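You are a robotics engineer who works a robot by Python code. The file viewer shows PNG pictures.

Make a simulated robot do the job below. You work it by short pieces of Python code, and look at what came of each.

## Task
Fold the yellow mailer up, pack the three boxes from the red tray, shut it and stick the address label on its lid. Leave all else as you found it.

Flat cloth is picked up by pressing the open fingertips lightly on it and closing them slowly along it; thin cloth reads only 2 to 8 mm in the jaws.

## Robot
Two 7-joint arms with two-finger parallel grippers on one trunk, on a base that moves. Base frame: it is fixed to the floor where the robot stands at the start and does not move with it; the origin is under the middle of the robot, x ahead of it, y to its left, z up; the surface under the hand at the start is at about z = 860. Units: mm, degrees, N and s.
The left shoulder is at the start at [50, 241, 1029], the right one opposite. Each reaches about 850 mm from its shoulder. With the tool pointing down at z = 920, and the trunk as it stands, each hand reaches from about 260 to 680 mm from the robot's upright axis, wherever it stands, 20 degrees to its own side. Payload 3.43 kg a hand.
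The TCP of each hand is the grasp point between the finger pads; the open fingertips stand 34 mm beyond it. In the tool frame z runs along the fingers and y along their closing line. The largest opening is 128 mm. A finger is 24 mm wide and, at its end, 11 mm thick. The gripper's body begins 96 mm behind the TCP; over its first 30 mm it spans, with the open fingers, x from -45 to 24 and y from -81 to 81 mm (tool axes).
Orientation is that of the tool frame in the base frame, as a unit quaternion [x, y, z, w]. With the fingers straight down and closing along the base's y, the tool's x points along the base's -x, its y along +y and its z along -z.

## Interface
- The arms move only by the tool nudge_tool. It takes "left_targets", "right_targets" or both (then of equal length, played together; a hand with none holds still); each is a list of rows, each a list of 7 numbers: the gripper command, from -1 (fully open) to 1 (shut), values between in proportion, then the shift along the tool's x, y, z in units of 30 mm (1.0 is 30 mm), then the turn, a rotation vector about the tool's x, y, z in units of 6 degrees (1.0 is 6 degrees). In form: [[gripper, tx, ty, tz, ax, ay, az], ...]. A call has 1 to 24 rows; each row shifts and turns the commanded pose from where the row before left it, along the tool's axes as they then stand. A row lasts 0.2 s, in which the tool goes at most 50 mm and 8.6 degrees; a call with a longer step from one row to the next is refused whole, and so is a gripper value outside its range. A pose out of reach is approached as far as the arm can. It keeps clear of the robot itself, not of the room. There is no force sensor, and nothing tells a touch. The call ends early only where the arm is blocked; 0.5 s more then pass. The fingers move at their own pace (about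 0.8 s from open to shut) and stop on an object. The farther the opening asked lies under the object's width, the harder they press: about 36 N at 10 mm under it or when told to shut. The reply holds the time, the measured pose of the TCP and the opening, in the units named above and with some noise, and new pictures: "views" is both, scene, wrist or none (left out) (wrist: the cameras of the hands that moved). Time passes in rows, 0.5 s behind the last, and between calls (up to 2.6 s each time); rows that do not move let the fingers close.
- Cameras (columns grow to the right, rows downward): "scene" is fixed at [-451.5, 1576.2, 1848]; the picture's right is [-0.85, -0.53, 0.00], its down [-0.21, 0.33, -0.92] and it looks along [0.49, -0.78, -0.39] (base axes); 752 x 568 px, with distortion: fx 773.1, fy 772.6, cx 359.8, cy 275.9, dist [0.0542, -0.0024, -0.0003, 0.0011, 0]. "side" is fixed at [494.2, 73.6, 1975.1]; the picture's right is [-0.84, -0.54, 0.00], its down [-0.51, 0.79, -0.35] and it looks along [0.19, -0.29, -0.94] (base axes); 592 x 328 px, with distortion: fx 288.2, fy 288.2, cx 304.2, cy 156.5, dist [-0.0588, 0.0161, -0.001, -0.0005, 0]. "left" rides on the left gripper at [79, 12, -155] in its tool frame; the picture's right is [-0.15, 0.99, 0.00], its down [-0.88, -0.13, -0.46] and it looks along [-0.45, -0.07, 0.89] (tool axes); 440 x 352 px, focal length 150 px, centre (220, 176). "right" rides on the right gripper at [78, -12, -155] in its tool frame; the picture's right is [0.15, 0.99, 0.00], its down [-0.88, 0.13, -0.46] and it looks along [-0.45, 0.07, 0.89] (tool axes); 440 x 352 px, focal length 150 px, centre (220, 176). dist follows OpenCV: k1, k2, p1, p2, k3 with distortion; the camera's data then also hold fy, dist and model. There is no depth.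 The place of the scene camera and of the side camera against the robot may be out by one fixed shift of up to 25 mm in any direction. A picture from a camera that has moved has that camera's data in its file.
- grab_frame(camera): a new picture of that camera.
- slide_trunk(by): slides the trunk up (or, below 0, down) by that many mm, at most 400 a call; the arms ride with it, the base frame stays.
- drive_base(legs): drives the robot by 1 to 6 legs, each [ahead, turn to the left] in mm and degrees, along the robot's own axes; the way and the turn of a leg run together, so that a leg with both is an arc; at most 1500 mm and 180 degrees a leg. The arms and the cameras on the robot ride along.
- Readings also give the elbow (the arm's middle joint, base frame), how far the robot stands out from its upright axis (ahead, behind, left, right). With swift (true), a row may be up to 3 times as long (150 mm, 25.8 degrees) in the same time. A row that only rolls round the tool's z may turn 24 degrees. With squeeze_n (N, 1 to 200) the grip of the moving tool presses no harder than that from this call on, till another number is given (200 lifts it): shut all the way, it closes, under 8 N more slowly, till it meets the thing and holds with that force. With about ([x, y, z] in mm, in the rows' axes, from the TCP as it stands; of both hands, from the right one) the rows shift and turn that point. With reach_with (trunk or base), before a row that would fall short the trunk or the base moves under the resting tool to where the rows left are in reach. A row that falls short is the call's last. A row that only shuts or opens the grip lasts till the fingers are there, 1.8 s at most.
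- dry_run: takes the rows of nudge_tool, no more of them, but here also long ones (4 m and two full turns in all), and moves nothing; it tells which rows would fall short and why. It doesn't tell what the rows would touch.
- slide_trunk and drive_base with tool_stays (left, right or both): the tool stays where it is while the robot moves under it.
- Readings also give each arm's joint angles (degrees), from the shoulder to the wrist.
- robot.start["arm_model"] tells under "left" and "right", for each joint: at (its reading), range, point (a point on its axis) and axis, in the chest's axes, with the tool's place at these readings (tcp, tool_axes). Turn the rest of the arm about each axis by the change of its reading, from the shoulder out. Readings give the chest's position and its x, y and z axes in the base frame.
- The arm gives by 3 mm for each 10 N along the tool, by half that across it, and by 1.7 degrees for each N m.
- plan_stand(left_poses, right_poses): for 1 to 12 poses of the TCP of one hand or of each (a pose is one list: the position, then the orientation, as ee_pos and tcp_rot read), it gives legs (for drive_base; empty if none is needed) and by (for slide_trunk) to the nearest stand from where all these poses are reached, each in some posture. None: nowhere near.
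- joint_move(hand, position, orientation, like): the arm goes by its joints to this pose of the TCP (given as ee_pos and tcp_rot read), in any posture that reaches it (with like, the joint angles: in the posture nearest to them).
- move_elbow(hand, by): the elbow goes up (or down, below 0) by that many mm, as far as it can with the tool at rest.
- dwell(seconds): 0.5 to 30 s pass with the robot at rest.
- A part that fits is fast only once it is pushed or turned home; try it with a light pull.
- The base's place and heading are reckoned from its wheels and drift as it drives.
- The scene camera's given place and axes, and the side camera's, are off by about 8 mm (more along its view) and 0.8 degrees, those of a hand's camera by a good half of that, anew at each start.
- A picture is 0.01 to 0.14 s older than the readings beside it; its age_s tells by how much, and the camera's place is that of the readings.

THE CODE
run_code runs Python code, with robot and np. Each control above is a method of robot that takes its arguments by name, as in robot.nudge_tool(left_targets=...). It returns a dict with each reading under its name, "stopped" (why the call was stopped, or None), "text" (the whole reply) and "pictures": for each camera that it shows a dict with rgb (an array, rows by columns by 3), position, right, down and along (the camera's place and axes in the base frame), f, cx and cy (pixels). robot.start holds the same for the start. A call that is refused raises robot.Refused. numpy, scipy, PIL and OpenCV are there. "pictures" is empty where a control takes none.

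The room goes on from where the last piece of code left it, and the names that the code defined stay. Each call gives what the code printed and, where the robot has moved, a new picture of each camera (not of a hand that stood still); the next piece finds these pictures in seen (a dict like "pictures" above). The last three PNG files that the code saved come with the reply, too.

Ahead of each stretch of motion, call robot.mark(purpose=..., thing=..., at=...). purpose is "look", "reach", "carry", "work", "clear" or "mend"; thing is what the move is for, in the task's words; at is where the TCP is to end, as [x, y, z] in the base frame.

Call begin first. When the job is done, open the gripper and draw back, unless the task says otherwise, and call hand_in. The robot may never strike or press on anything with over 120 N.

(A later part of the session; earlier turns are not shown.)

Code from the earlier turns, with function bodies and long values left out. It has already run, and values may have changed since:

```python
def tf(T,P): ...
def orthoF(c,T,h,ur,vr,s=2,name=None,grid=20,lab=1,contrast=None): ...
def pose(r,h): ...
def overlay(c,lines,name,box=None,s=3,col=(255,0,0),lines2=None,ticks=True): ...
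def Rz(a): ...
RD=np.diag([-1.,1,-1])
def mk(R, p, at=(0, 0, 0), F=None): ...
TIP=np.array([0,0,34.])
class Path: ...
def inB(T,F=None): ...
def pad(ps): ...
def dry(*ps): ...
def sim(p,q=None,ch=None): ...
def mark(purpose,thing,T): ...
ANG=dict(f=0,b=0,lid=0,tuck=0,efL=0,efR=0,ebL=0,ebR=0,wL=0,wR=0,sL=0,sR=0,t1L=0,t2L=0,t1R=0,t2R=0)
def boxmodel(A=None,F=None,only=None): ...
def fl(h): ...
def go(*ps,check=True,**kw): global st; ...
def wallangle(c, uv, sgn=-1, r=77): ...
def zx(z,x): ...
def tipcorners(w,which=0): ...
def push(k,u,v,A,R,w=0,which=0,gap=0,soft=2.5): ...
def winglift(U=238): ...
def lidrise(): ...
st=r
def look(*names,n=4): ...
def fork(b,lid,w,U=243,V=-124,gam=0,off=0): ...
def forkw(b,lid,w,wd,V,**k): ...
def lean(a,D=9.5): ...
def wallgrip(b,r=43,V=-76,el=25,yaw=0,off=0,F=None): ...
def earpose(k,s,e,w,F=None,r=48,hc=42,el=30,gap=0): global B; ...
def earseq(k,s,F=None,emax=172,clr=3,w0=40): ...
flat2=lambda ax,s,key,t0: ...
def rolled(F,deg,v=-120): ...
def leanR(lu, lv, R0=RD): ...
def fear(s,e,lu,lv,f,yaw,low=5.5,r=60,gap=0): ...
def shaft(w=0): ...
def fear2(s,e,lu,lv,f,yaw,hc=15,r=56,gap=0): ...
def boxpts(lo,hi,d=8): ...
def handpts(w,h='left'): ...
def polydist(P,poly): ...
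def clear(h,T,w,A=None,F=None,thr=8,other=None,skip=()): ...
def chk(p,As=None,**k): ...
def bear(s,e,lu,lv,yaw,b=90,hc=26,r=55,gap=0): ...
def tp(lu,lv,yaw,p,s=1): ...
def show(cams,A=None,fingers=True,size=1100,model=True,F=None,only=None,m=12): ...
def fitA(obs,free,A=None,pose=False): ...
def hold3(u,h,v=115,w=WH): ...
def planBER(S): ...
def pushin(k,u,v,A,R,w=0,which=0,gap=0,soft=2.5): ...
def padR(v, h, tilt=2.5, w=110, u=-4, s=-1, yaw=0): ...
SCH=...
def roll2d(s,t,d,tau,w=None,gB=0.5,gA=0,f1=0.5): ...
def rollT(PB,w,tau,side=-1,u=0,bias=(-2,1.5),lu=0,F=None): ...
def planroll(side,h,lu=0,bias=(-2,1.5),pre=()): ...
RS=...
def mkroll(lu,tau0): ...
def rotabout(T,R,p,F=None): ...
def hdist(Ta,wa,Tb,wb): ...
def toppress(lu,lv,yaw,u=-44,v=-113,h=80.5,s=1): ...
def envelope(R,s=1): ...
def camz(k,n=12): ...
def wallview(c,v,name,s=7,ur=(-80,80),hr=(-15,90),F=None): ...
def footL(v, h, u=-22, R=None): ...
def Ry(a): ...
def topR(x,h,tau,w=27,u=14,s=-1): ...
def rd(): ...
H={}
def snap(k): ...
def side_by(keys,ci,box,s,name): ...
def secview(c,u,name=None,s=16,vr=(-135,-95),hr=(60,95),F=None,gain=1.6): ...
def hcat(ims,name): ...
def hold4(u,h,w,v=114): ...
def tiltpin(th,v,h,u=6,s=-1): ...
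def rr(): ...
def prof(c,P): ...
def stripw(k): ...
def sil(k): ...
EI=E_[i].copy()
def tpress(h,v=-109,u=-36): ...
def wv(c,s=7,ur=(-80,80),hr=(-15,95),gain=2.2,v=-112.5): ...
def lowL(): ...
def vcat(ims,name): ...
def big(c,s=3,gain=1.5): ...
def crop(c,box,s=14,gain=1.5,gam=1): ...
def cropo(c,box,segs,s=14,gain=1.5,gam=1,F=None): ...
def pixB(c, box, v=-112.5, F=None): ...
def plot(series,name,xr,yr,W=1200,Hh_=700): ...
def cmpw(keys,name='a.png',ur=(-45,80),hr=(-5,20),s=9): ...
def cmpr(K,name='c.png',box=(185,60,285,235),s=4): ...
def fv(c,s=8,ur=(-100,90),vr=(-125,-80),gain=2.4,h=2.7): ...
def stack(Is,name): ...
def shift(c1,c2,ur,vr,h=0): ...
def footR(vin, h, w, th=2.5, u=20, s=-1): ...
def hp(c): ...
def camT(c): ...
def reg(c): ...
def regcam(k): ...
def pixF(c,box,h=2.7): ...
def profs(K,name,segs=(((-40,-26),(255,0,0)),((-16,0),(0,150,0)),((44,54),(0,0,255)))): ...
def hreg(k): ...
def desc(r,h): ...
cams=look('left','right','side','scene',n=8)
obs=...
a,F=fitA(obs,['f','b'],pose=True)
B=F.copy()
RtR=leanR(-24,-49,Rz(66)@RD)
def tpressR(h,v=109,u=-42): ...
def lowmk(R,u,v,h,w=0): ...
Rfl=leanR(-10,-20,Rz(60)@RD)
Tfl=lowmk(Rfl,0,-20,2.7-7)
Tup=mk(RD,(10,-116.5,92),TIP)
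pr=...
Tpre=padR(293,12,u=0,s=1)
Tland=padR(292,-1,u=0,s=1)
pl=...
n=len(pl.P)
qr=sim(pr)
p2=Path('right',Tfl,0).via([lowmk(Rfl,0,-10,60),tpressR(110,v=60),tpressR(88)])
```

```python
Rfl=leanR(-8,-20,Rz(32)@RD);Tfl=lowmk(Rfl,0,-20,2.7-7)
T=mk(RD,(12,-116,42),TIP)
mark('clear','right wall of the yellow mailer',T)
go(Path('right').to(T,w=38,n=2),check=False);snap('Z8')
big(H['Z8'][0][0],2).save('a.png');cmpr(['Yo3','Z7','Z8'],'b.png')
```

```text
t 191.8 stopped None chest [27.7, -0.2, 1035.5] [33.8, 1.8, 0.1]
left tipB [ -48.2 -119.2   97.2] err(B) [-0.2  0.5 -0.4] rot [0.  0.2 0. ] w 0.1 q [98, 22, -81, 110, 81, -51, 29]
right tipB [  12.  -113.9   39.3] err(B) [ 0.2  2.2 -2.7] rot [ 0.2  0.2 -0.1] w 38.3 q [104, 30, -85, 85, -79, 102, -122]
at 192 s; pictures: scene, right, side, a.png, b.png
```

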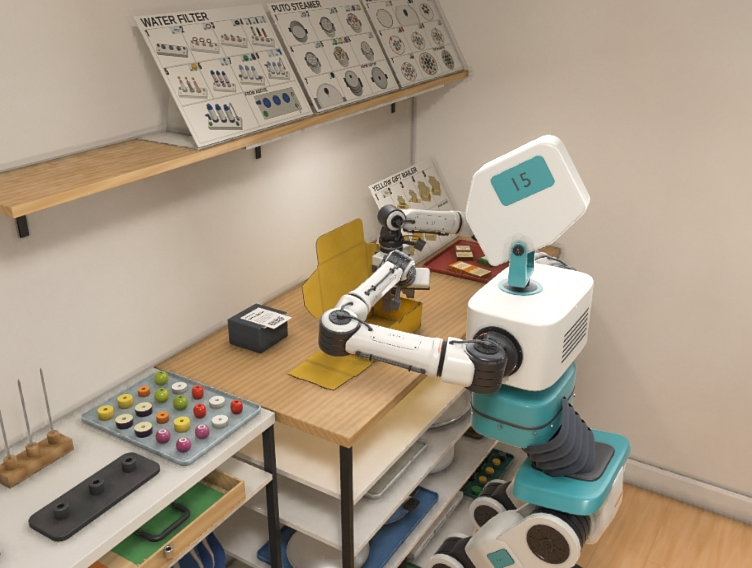

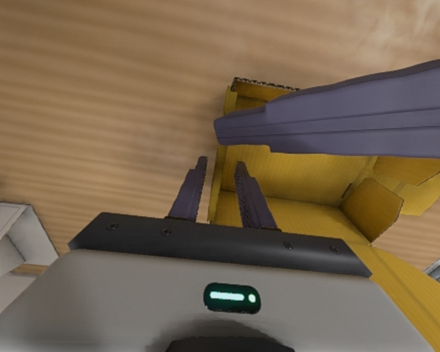

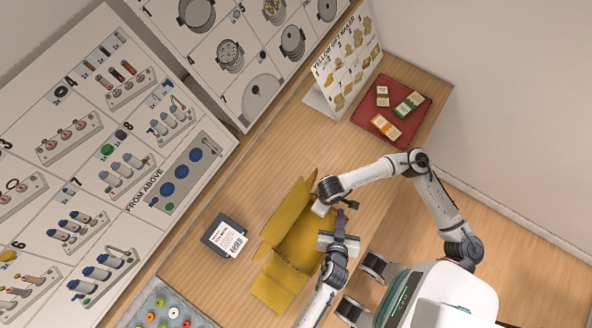

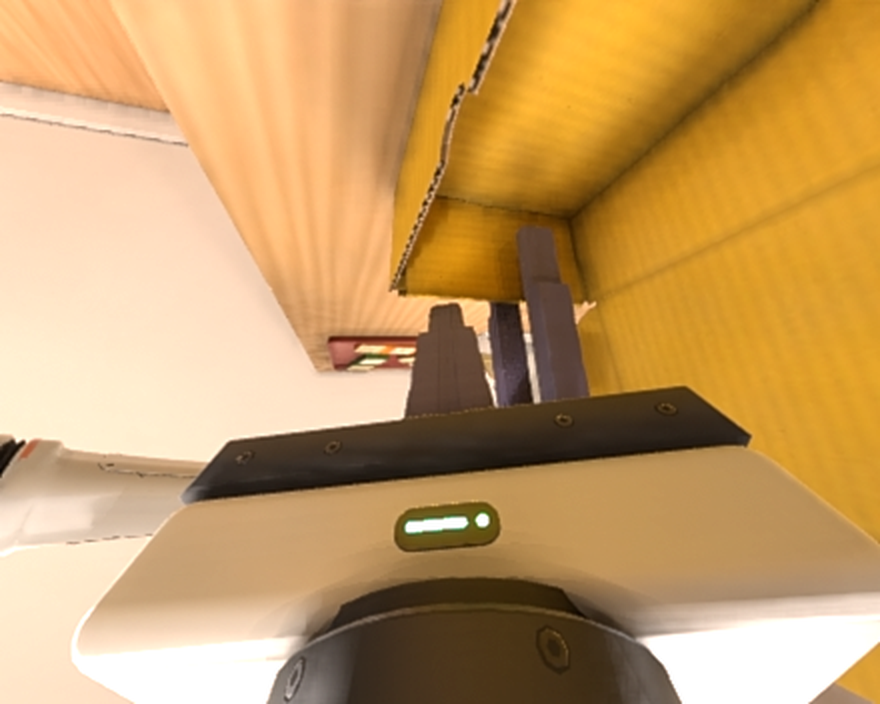

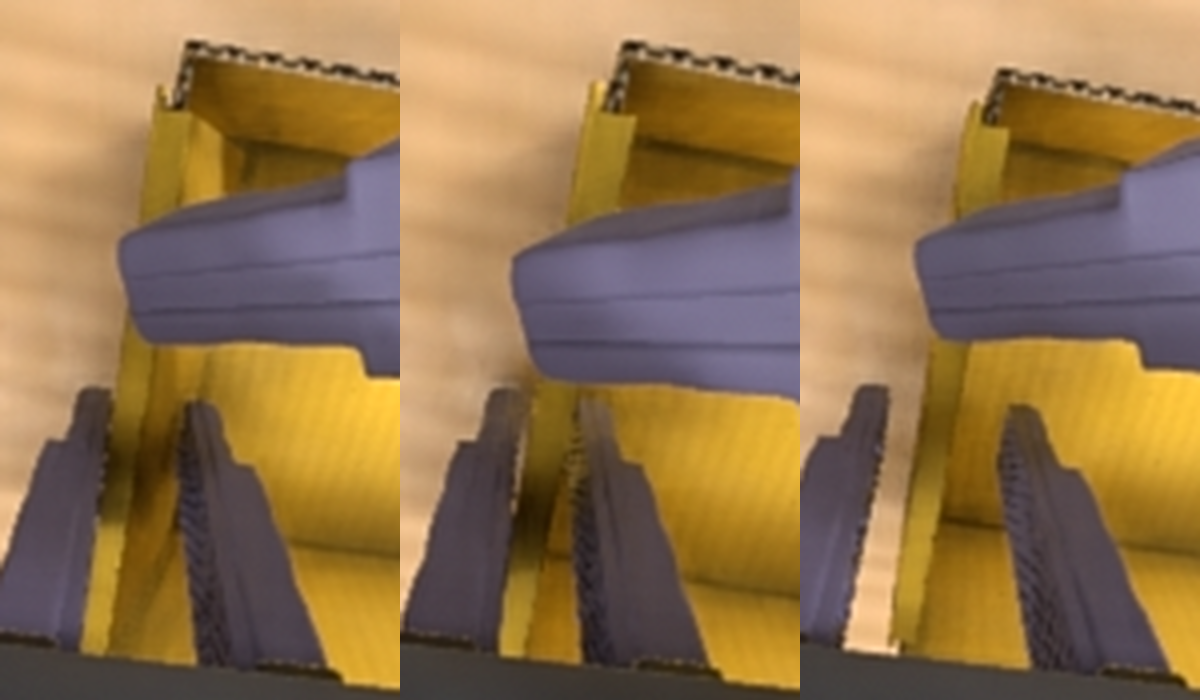

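```python
for T,w,A in planroll(1,'left',0,bias=(0,0)):
    print(np.round(tf(inB(T),TIP)),round(w),clear('left',T,w,A,other=(Tfl,0),thr=10,skip=('sL','t1L','t2L')),round(hdist(T,w,Tfl,0)),clear('right',Tfl,0,A,other=(T,w),thr=12,skip=('floor',)))
Tup=mk(RD,(10,-116,96),TIP)
pr=Path('right').via([Tup,mk(leanR(-3,-8,Rz(14)@RD),(4,-70,120),TIP),lowmk(Rfl,0,-22,50),lowmk(Rfl,0,-20,10)],w=0,v=26,a=7.5)
n=len(pr.P)
for i in range(n): pr.P[i]=(pr.P[i][0],38 if i<2 else max(0,38-12*(i-1)))
pr.to(Tfl,n=2)
pl=Path('left').via([mk(leanR(-20,40,Rz(-54)@RD),(-50,-60,125),TIP),mk(leanR(-10,18,Rz(-24)@RD),(-35,140,135),TIP),mk(leanR(-2,6,Rz(-4)@RD),(-8,232,95),TIP),Tpre],w=110,v=42,a=7.5)
n=len(pl.P)
for i in range(n): pl.P[i]=(pl.P[i][0],float(np.clip((i-3)*18,0,110)))
pl.to(Tland,n=2)
print(len(pl.P),len(pr.P));pad([pl,pr])
for i in range(len(pl.P)):
    (Tl,wl),(Tr,wr)=pl.P[i],pr.P[i]
    print(i,np.round(tf(inB(Tl),TIP)),round(wl),clear('left',Tl,wl,other=(Tr,wr),thr=12),'|',np.round(tf(inB(Tr),TIP)),round(wr),clear('right',Tr,wr,other=(Tl,wl),thr=12))
ql=sim(pl);qr=sim(pr)
def leftlift(E=284,u=0):
    p=Path('left',Tland,110)
    for o,h,t in SCH: p.to(padR(E-o,h,t,u=u,s=1),n=1)
    return p
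p=leftlift();ql2=sim(p,ql)
p2=Path('left',p.P[-1][0],110).via([padR(245,70,47,u=0,s=1),rollT((-298,56),30,48,1,bias=(0,0)),rollT((-309,30),0,47,1,bias=(0,0)),rollT((-296,15),0,47,1,bias=(0,0)),rollT((-284,14),0,47,1,bias=(0,0))],w=0,v=20)
for T,w,A in planroll(1,'left',0,bias=(0,0)): p2.to(T,w,n=1)
sim(p2,ql2)
```

```text
[ -0. 240.  48.] 4 [] 242 ['tip-table -4']
[ -0. 234.  62.] 22 [] 228 ['tip-table -4']
[ -0. 221.  74.] 40 [] 206 ['tip-table -4']
[ -0. 201.  82.] 56 [] 180 ['tip-table -4']
[ -0. 176.  87.] 68 [] 150 ['tip-table -4']
[ -0. 147.  86.] 72 [] 120 ['tip-table -4']
[ -0. 116.  88.] 72 [] 90 ['tip-table -4']
[ -0. 102.  80.] 67 ['tip-efL 1', 'tip-ebL 3'] 81 ['tip-table -4']
[-0. 98. 70.] 68 ['tip-efL 0', 'tip-ebL 1'] 80 ['tip-table -4']
[-0. 97. 61.] 65 ['tip-efL 0', 'tip-ebL 1'] 85 ['tip-table -4']
[-0. 97. 52.] 60 ['tip-efL 0', 'tip-ebL 1'] 81 ['tip-table -4']
[ 0. 98. 43.] 53 ['tip-efL 0', 'tip-ebL 1'] 78 ['tip-table -4']
[ -0. 101.  35.] 44 ['tip-efL 0', 'tip-ebL 1', 'shaft-efL 7'] 82 ['tip-table -4']
[ -0. 105.  28.] 34 ['tip-efL 0', 'tip-ebL 1', 'shaft-efL 3', 'shaft-ebL 8'] 69 ['tip-table -4']
[ -0. 110.  20.] 23 ['tip-efL 1', 'tip-ebL 1', 'shaft-efL 0', 'shaft-ebL 5'] 56 ['tip-table -4']
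[ -0. 114.  15.] 15 ['tip-efL 1', 'tip-ebL 1', 'shaft-efL 3', 'shaft-ebL 2'] 49 ['tip-table -4']
[ -0. 117.  13.] 10 ['tip-efL 1', 'tip-ebL 1', 'shaft-efL 1', 'shaft-ebL 1'] 47 ['tip-table -4']
14 11
0 [-49. -88. 112.] 0 [] | [  11. -116.   66.] 38 []
1 [-48. -54. 121.] 0 [] | [  10. -112.   90.] 38 []
2 [-46. -16. 126.] 0 [] | [  7. -94. 107.] 26 []
3 [-44.  23. 129.] 0 [] | [  5. -76. 111.] 14 []
4 [-41.  62. 131.] 18 [] | [  3. -59. 102.] 2 []
5 [-37. 100. 131.] 36 [] | [  2. -43.  84.] 0 []
6 [-32. 135. 128.] 54 [] | [  1. -30.  63.] 0 []
7 [-26. 167. 122.] 72 [] | [  0. -22.  40.] 0 []
8 [-19. 195. 111.] 90 [] | [ -0. -20.  16.] 0 ['tip-floor 9', 'tip-table 10']
9 [-11. 220.  91.] 108 [] | [ -0. -20.   9.] 0 ['tip-floor 2', 'tip-table 3']
10 [ -4. 235.  55.] 110 [] | [ -0. -20.   2.] 0 ['tip-floor 0', 'tip-table -4']
11 [ -0. 238.  14.] 110 ['tip-table 12'] | [ -0. -20.   2.] 0 ['tip-floor 0', 'tip-table -4']
12 [ -0. 238.   8.] 110 ['tip-sL 9', 'tip-table 5'] | [ -0. -20.   2.] 0 ['tip-floor 0', 'tip-table -4']
13 [ -0. 237.   1.] 110 ['tip-sL 3', 'tip-table -1'] | [ -0. -20.   2.] 0 ['tip-floor 0', 'tip-table -4']
[(33, 0), (34, 0), (35, 0), (36, 0), (35, 0), (30, 0), (25, 0), (22, 0), (19, 0), (17, 0), (19, 0), (22, 0), (23, 0), (24, 0)] [109.  42. -99.  92. 106. -91.  49.]
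[(12, 0), (12, 0), (14, 0), (17, 0), (22, 0), (28, 0), (28, 0), (26, 0), (26, 0), (27, 0), (27, 0), (27, 0), (27, 0), (27, 0)] [  99.   36.  -87.  101.  -81.   75. -145.]
[(24, 0), (24, 0), (24, 0), (24, 0), (24, 0), (24, 0), (24, 0), (25, 0), (27, 0), (28, 0), (30, 0), (32, 0), (33, 0), (32, 0), (33, 0), (34, 0)] [ 99.  52. -78.  87. 130. -81.  39.]
[(33, 0), (31, 0), (30, 0), (29, 0), (27, 0), (26, 0), (25, 0), (25, 0), (25, 0), (27, 0), (29, 0), (30, 0), (31, 0), (30, 0), (31, 0), (33, 0), (34, 0), (37, 0), (40, 0), (40, 0), (39, 0), (36, 0), (33, 0), (29, 0), (26, 0), (23, 0), (21, 0), (19, 0), (19, 0)] [105.  22. -91.  85. 103. -96.  62.]
at 192 s; pictures: none, as the robot has not moved
```

```python
Tland=padR(292,-1.8,3,u=0,s=1);pl.P[-1]=(Tland,110.);pl.P[-2]=(padR(292.5,4,3,u=0,s=1),110.)
mark('reach','left side flap of the yellow mailer',Tland)
r=go(pl,pr,squeeze_n=200)
cams=look('left','right','side',n=8)
orthoF(cams[0],B,2,(-60,60),(230,310),8,'a.png',grid=10)
T=inB(pose(st,'left'));print(np.round(tf(T,[0,55,34]),1),np.round(tf(T,[0,-55,34]),1))
VIEW_=show([cams[0],cams[1]][::-1][:1]+[],fingers=False) if False else None
overlay(cams[1],boxmodel(),'b.png',None,2.4);overlay(cams[0],boxmodel(),'c.png',None,2.4,lines2=fl('left'))
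```

```text
14 rows: every row is in reach
t 195.2 stopped None chest [27.4, -0.6, 1028.9] [33.8, 1.8, 0.1]
left tipB [  0.9 238.9   1.5] err(B) [1.1 1.3 0.5] rot [-0.9  0.3 -0.3] w 110.1 q [105, 42, -93, 91, 103, -96, 50]
right tipB [ -1.4 -17.8   7.1] err(B) [-1.6  2.1  5.5] rot [ 0.  -0.3  0.1] w 0.0 q [97, 35, -83, 101, -82, 78, -144]
[  0.6 293.8  -0.4] [  1.2 183.9   3.5]
at 195 s; pictures: scene, right, left, side, a.png, b.png, c.png
```

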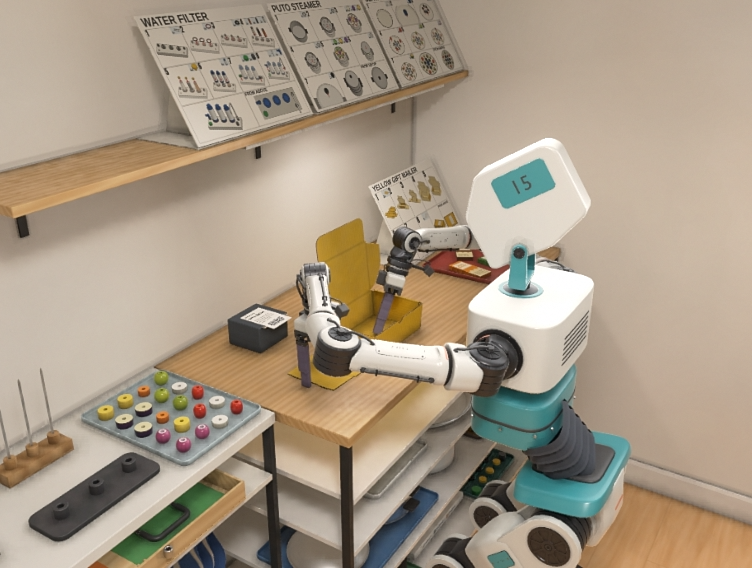

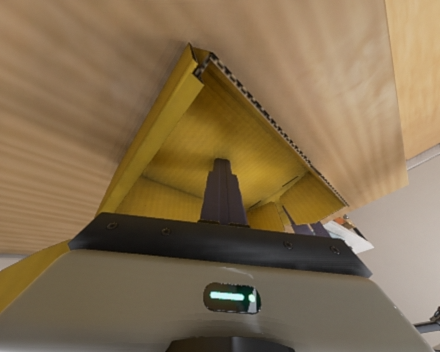

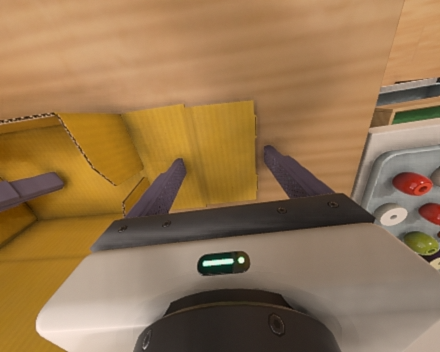

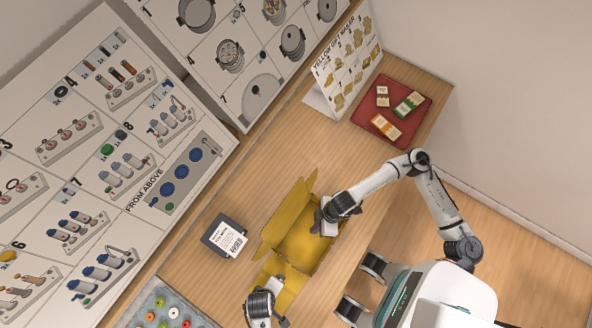

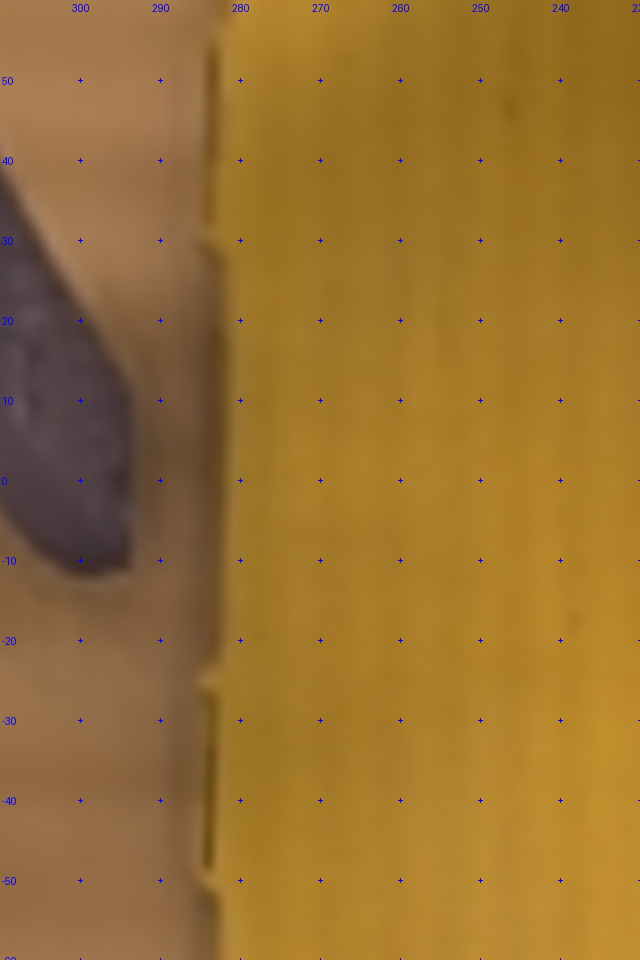

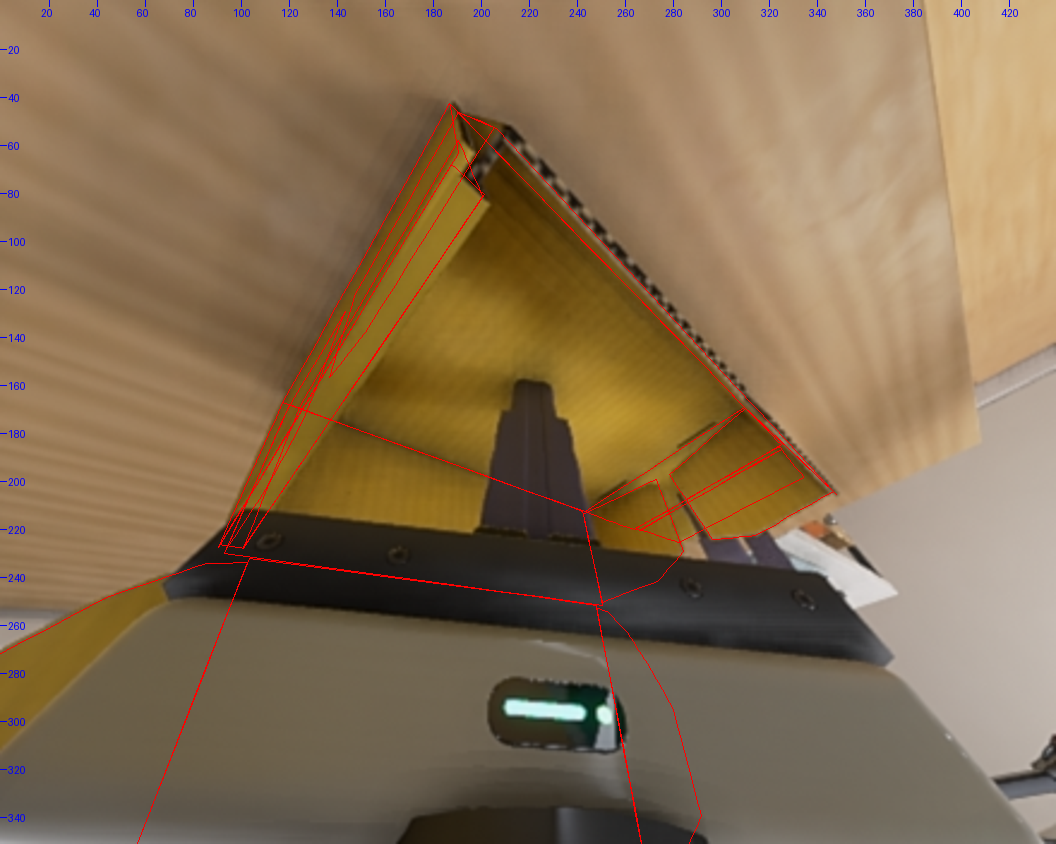

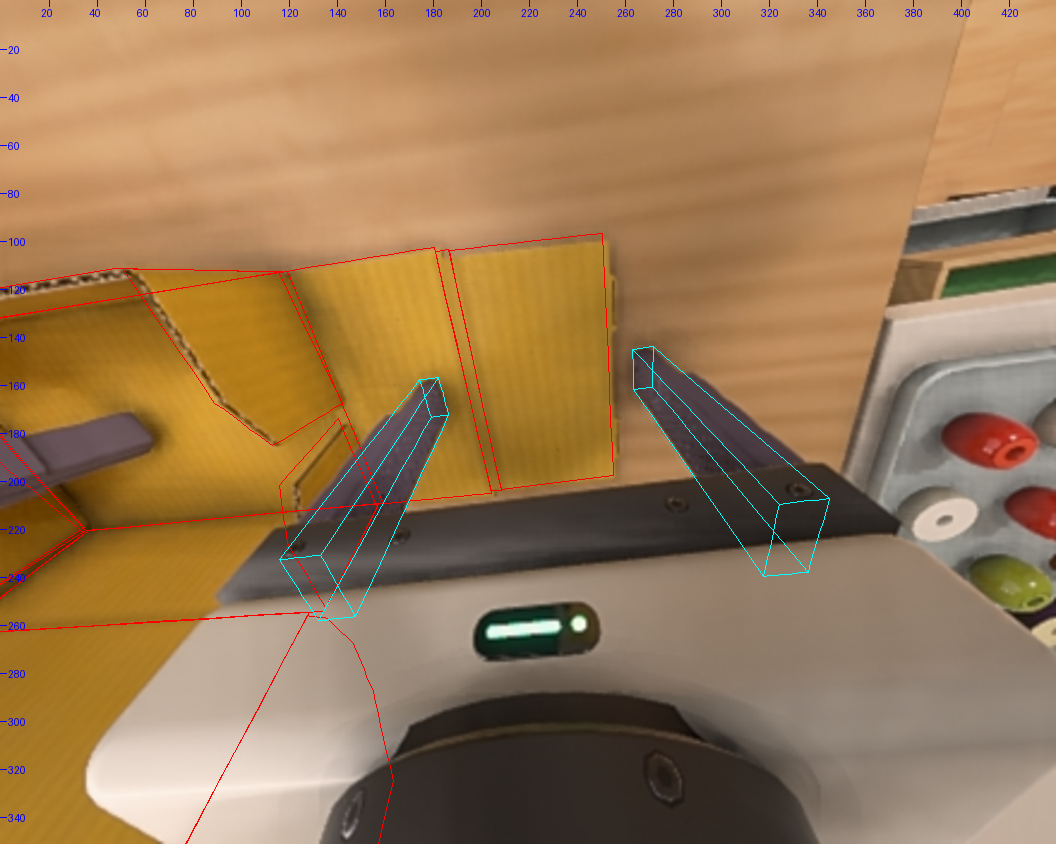

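```python
E=280.5
p=Path('left').to(padR(286,-1.8,3,u=2,s=1),n=1)
for o,h,t in SCH: p.to(padR(E-o,h-0.8,max(t,3),u=2,s=1),n=1)
n0=len(p.P)
p.via([padR(240,72,47,u=2,s=1),rollT((-298,58),50,48,1,2,bias=(0,0)),rollT((-309,32),0,47,1,2,bias=(0,0)),rollT((-303,22),0,47,1,2,bias=(0,0))],w=0,v=19)
for i in range(n0,len(p.P)):
    T,w=p.P[i];print(np.round(tf(inB(T),[[0,w/2,34],[0,-w/2,34],[0,-w/2-11,34]])[:,1:]).tolist(),round(w))
sim(p)
```

```text
[[211.0, 80.0], [142.0, 152.0], [134.0, 160.0]] 100
[[224.0, 80.0], [162.0, 145.0], [155.0, 153.0]] 90
[[237.0, 78.0], [182.0, 137.0], [175.0, 145.0]] 80
[[249.0, 76.0], [202.0, 127.0], [194.0, 135.0]] 70
[[261.0, 73.0], [221.0, 117.0], [214.0, 125.0]] 60
[[274.0, 69.0], [240.0, 106.0], [232.0, 114.0]] 50
[[285.0, 63.0], [258.0, 93.0], [251.0, 101.0]] 40
[[295.0, 56.0], [275.0, 78.0], [267.0, 86.0]] 30
[[302.0, 46.0], [289.0, 61.0], [281.0, 69.0]] 20
[[307.0, 35.0], [301.0, 42.0], [293.0, 50.0]] 10
[[303.0, 22.0], [303.0, 22.0], [295.0, 30.0]] 0
[(21, 0), (21, 0), (22, 0), (22, 0), (22, 0), (22, 0), (22, 0), (23, 0), (24, 0), (26, 0), (27, 0), (29, 0), (31, 0), (33, 0), (33, 0), (33, 0), (33, 0), (32, 0), (30, 0), (29, 0), (28, 0), (27, 0), (25, 0), (24, 0), (24, 0), (23, 0), (24, 0), (25, 0)] [ 81.  63. -69.  77. 129. -90.  15.]
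at 195 s; pictures: none, as the robot has not moved
```

```python
for j,i in enumerate(range(n0,len(p.P))): p.P[i]=(p.P[i][0],max(0,110-12.3*(j+1)))
mark('work','lift and crease the left side flap of the yellow mailer',p.P[-1][0])
r=go(p)
cams=look('left','right','side','scene')
ANG.update(sL=14)
show([cams[0],cams[2],cams[3]],only=['floor','sL','t2L','efL'],m=20)
```

```text
28 rows: every row is in reach
t 202.3 stopped None chest [27.5, -0.9, 1031.5] [33.8, 1.8, 0.1]
left tipB [  3.4 301.8  22.1] err(B) [ 1.5 -1.3  0.2] rot [-0.2  0.1  0. ] w 0.1 q [86, 64, -77, 76, 132, -88, 14]
right tipB [ -0.1 -18.1   7.3] err(B) [-0.3  1.9  5.7] rot [ 0.3 -0.2  0.2] w 0.0 q [97, 35, -83, 101, -82, 78, -144]
at 202 s; pictures: scene, left, side, a.png, b.png, c.png
```

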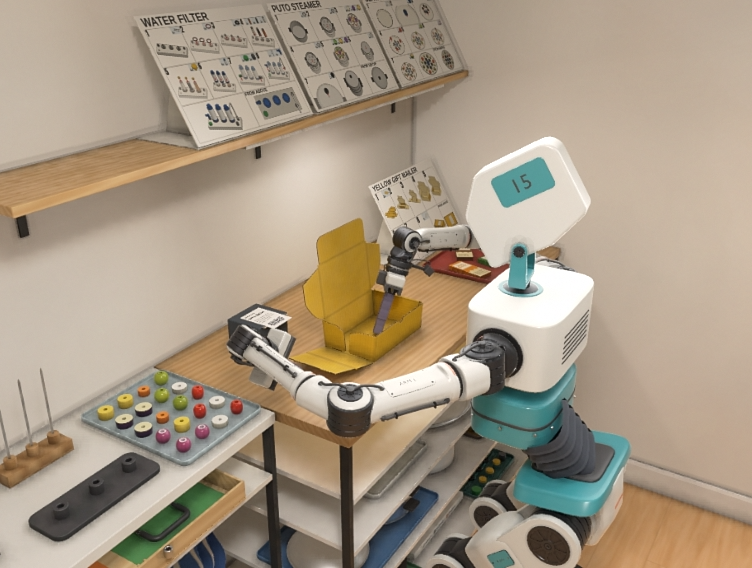

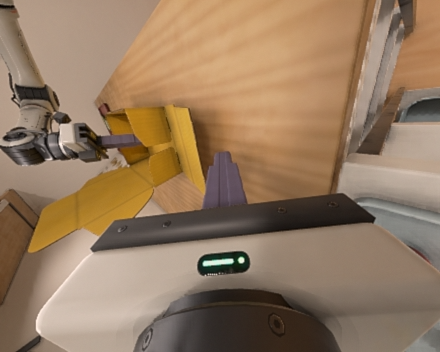

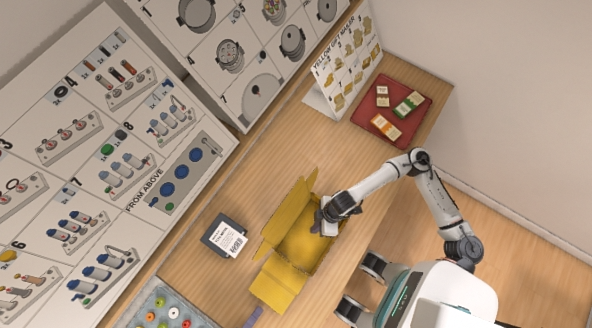

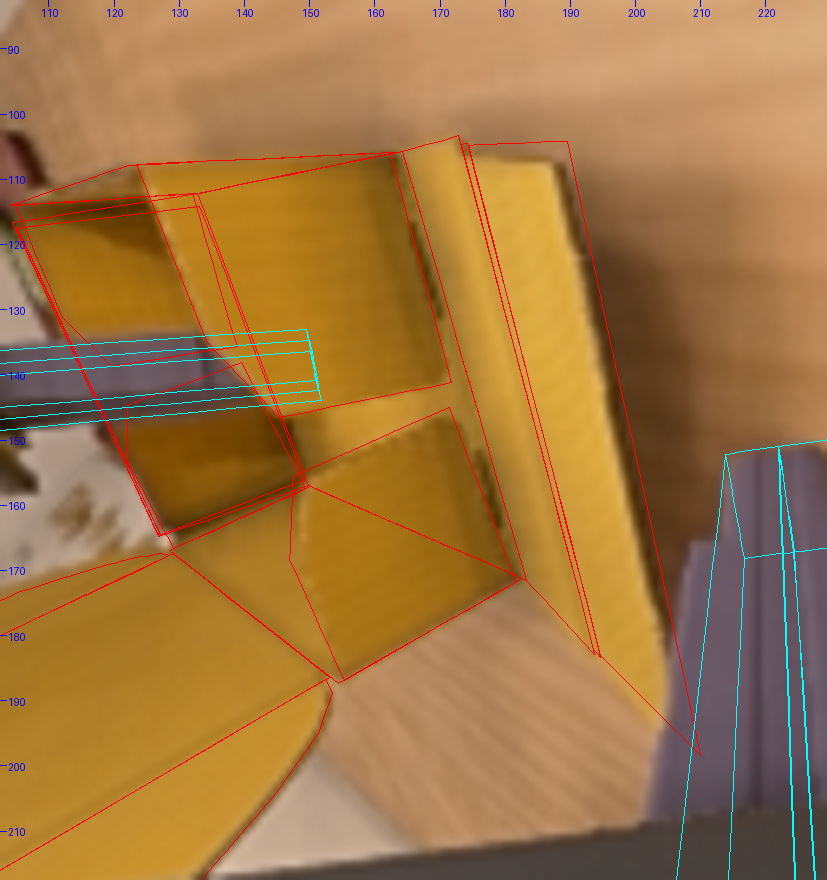

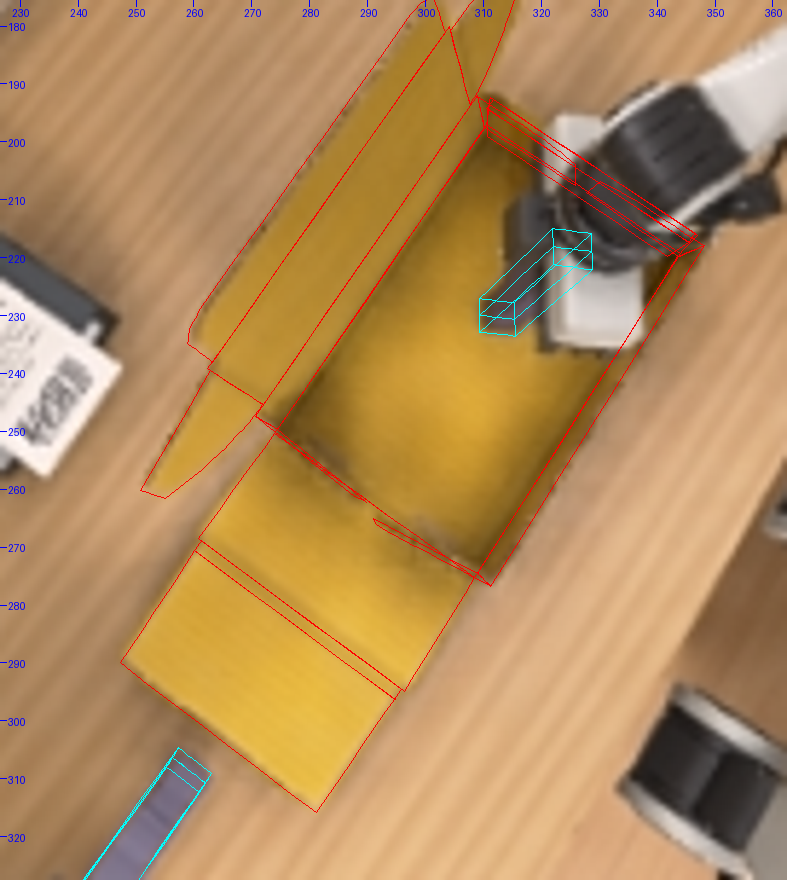

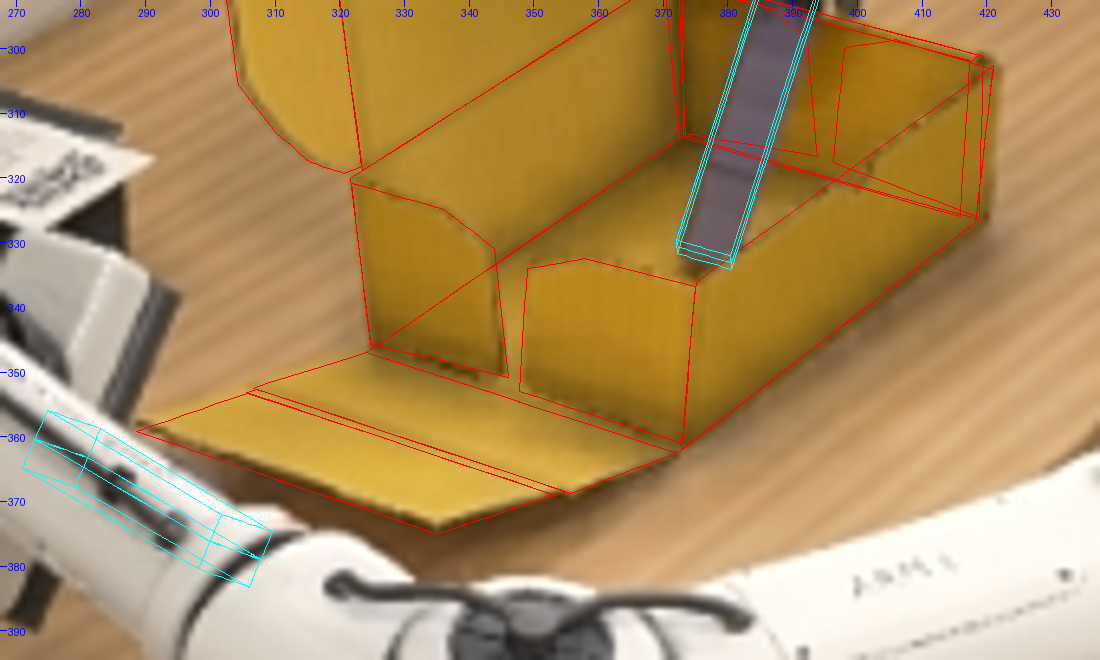

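```python
def rl(i,u,bias=(-0.5,0)):
    s,t,d,tau,w=RS[i];PA,PB,w=roll2d(s,t,d,tau,w);return rollT(PB,w,tau,1,u,bias),w,{'sL':s,'t1L':t/2,'t2L':t/2}
pa=Path('left').to(rollT((-294,14),0,47,1,4,bias=(0,0)),n=1).to(rollT((-281,14),0,47,1,6,bias=(0,0)),n=1).to(rollT((-266,17),0,47,1,8,bias=(0,0)),n=1).to(rollT((-253,29),0,47,1,10,bias=(0,0)),n=1)
for i in range(8): T,w,A=rl(i,12);pa.to(T,w,v=20)
sim(pa)
mark('work','raise the left side wall of the yellow mailer',pa.P[-1][0])
r=go(pa)
cams=look('left','right','side','scene')
ANG.update(sL=90,t1L=31,t2L=31,efL=90,ebL=90)
show([cams[0],cams[1],cams[3]],only=['floor','sL','t2L','efL'],m=20)
```

```text
[(29, 0), (30, 0), (31, 0), (31, 0), (31, 0), (30, 0), (30, 0), (30, 0), (31, 0), (32, 0), (33, 0), (34, 0), (36, 0), (37, 0), (38, 0), (38, 0), (38, 0)] [ 82.  45. -63.  89. 120. -77.  43.]
17 rows: every row is in reach
t 206.4 stopped None chest [27.4, 0.6, 1028.8] [33.8, 1.7, 0.1]
left tipB [ 13.9 102.6  82.2] err(B) [ 1.9 -0.1  2.5] rot [ 0.2 -0.   0. ] w 66.5 q [92, 48, -78, 89, 130, -70, 39]
right tipB [ -0.  -18.1   7.3] err(B) [-0.3  1.9  5.7] rot [ 0.3 -0.3  0.1] w 0.0 q [98, 35, -84, 101, -82, 78, -144]
at 206 s; pictures: scene, left, side, a.png, b.png, c.png
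```

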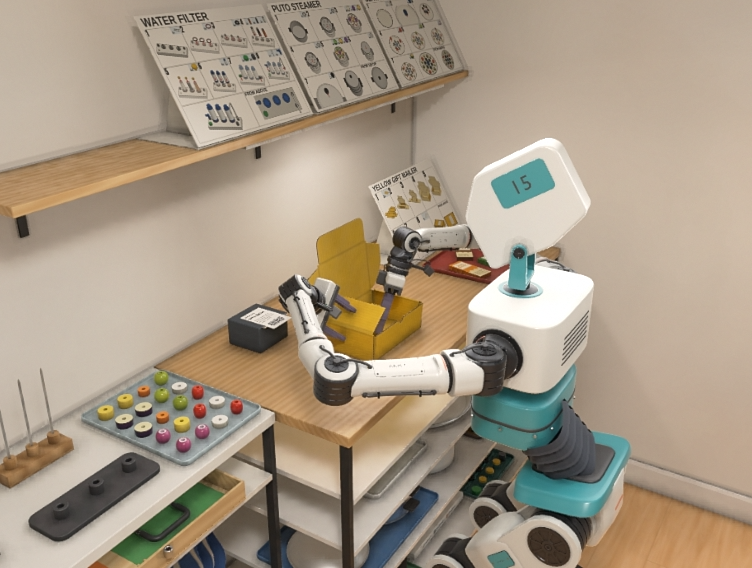

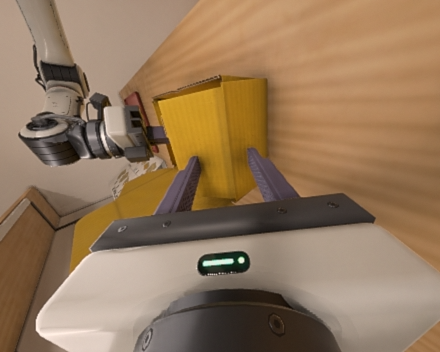

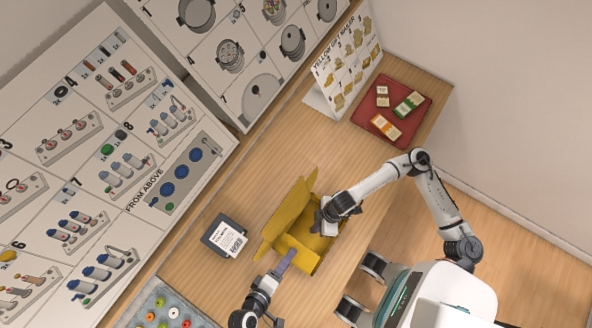

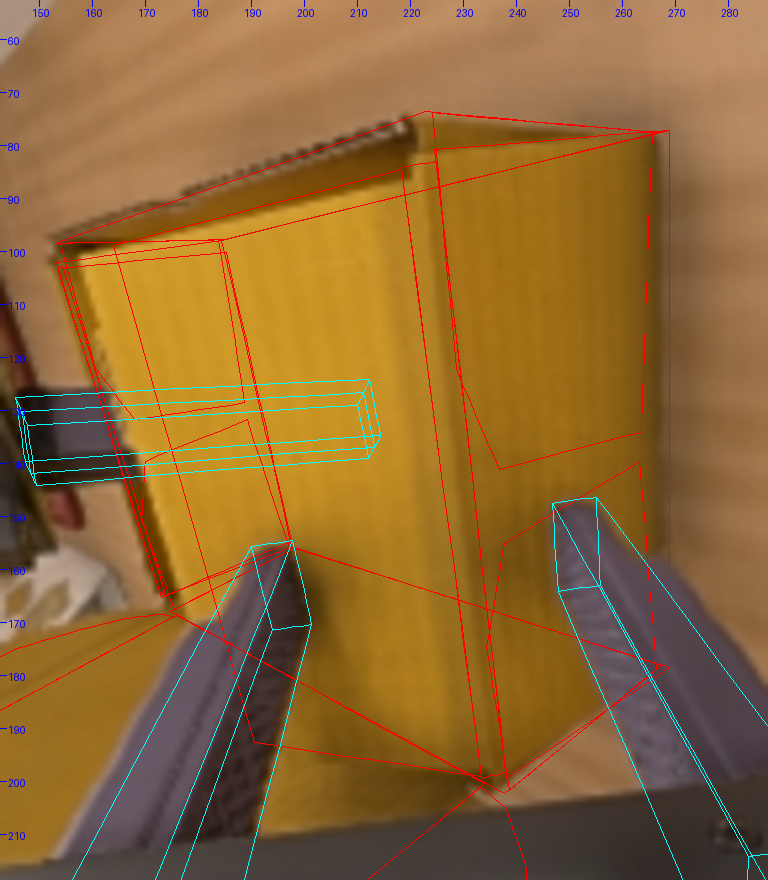

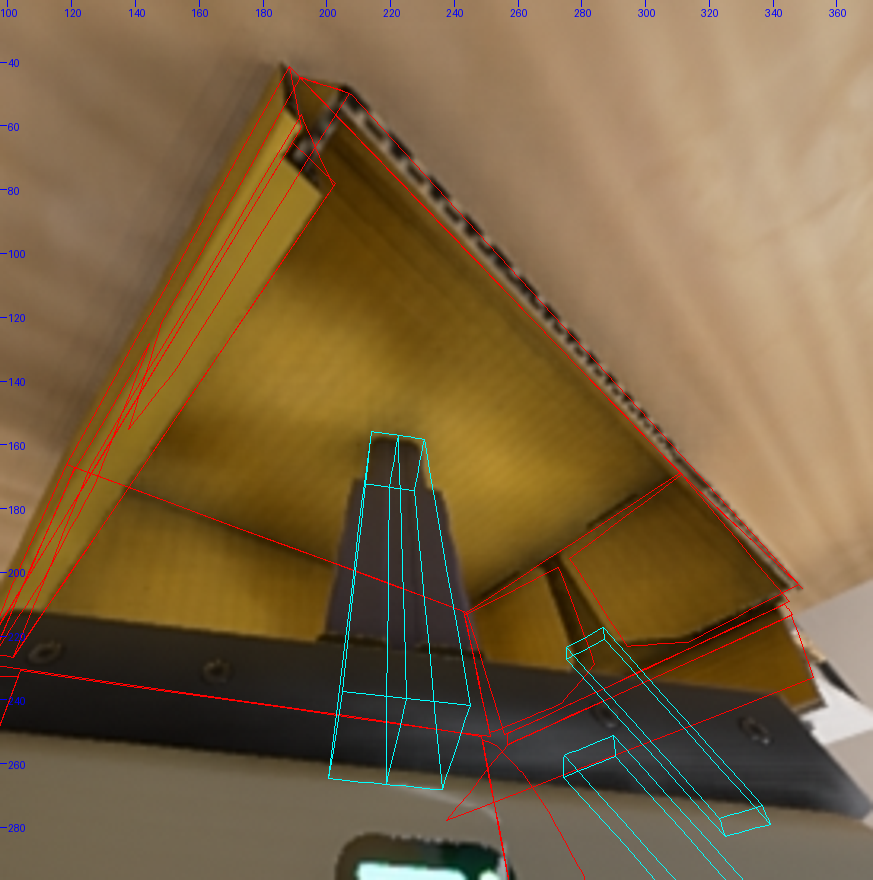

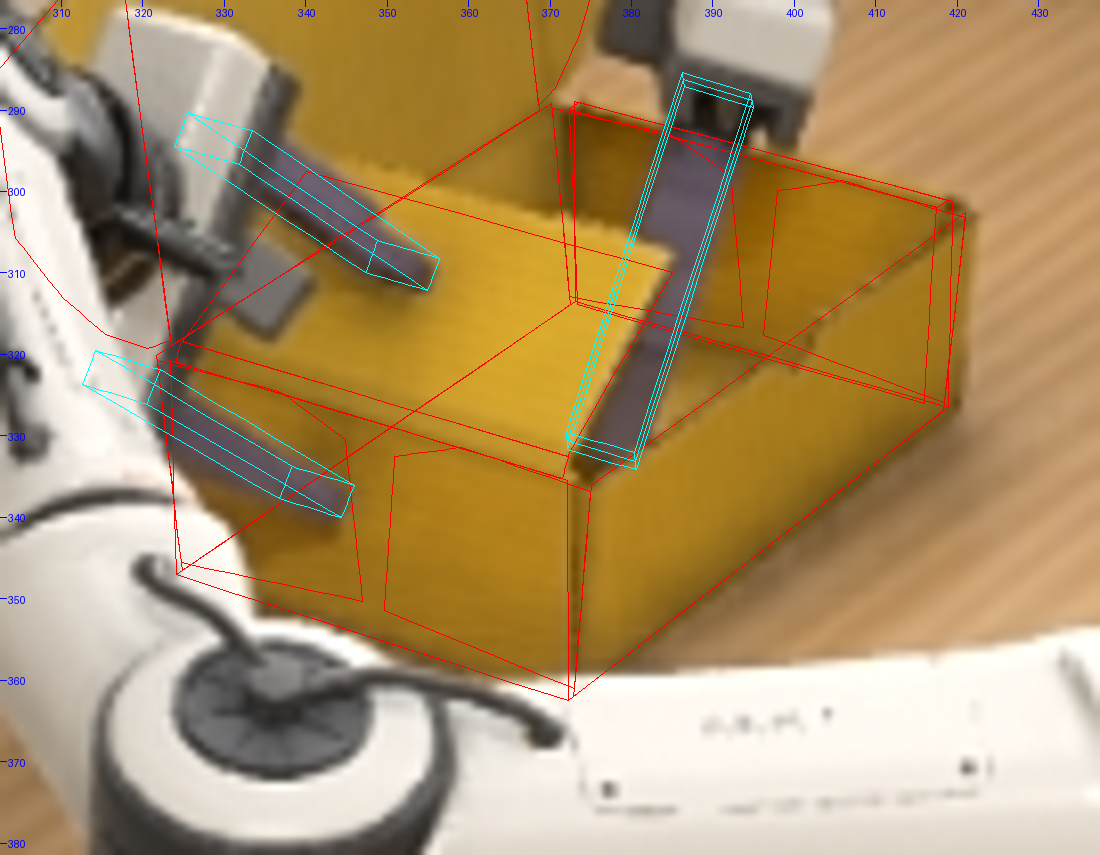

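```python
RS2=[(90,78,42,46),(90,94,43,40),(90,110,45,33),(90,126,47,26),(90,141,50,19),(90,155,53,12),(90,167,56,6),(90,175,58,2),(90,180,59,0)]
pa=Path('left')
for s,t,d,tau in RS2:
    PA,PB,w=roll2d(s,t,d,tau);pa.to(rollT(PB,w,tau,1,12,(1.2,0)),w,v=10,a=5)
T,w=pa.P[-1];print(np.round(tf(inB(T),TIP),1),w,len(pa.P));pa.wait(1,w=7)
mark('work','fold the left inner wall of the yellow mailer down',T)
r=go(pa,squeeze_n=25);snap('L1')
cams=H['L1'][0]
ANG.update(sL=90,t1L=90,t2L=90)
show([cams[0],cams[1],cams[3]],only=['floor','sL','t2L','efL'],m=20)
```

```text
[ 12.  115.6  20. ] 9.900000000000018 16
17 rows: every row is in reach
t 210.2 stopped None chest [27.2, -0.2, 1029.2] [33.8, 1.7, 0.1]
left tipB [ 13.5 109.1  28.6] err(B) [ 1.2 -5.7  8.6] rot [ 1.4 -0.6  0.4] w 21.3 q [110, 20, -97, 80, 109, -92, 58]
right tipB [ -0.  -18.    7.3] err(B) [-0.4  1.9  5.7] rot [ 0.2 -0.6  0.1] w 0.0 q [98, 35, -84, 101, -82, 78, -144]
at 210 s; pictures: scene, left, side, a.png, b.png, c.png
```

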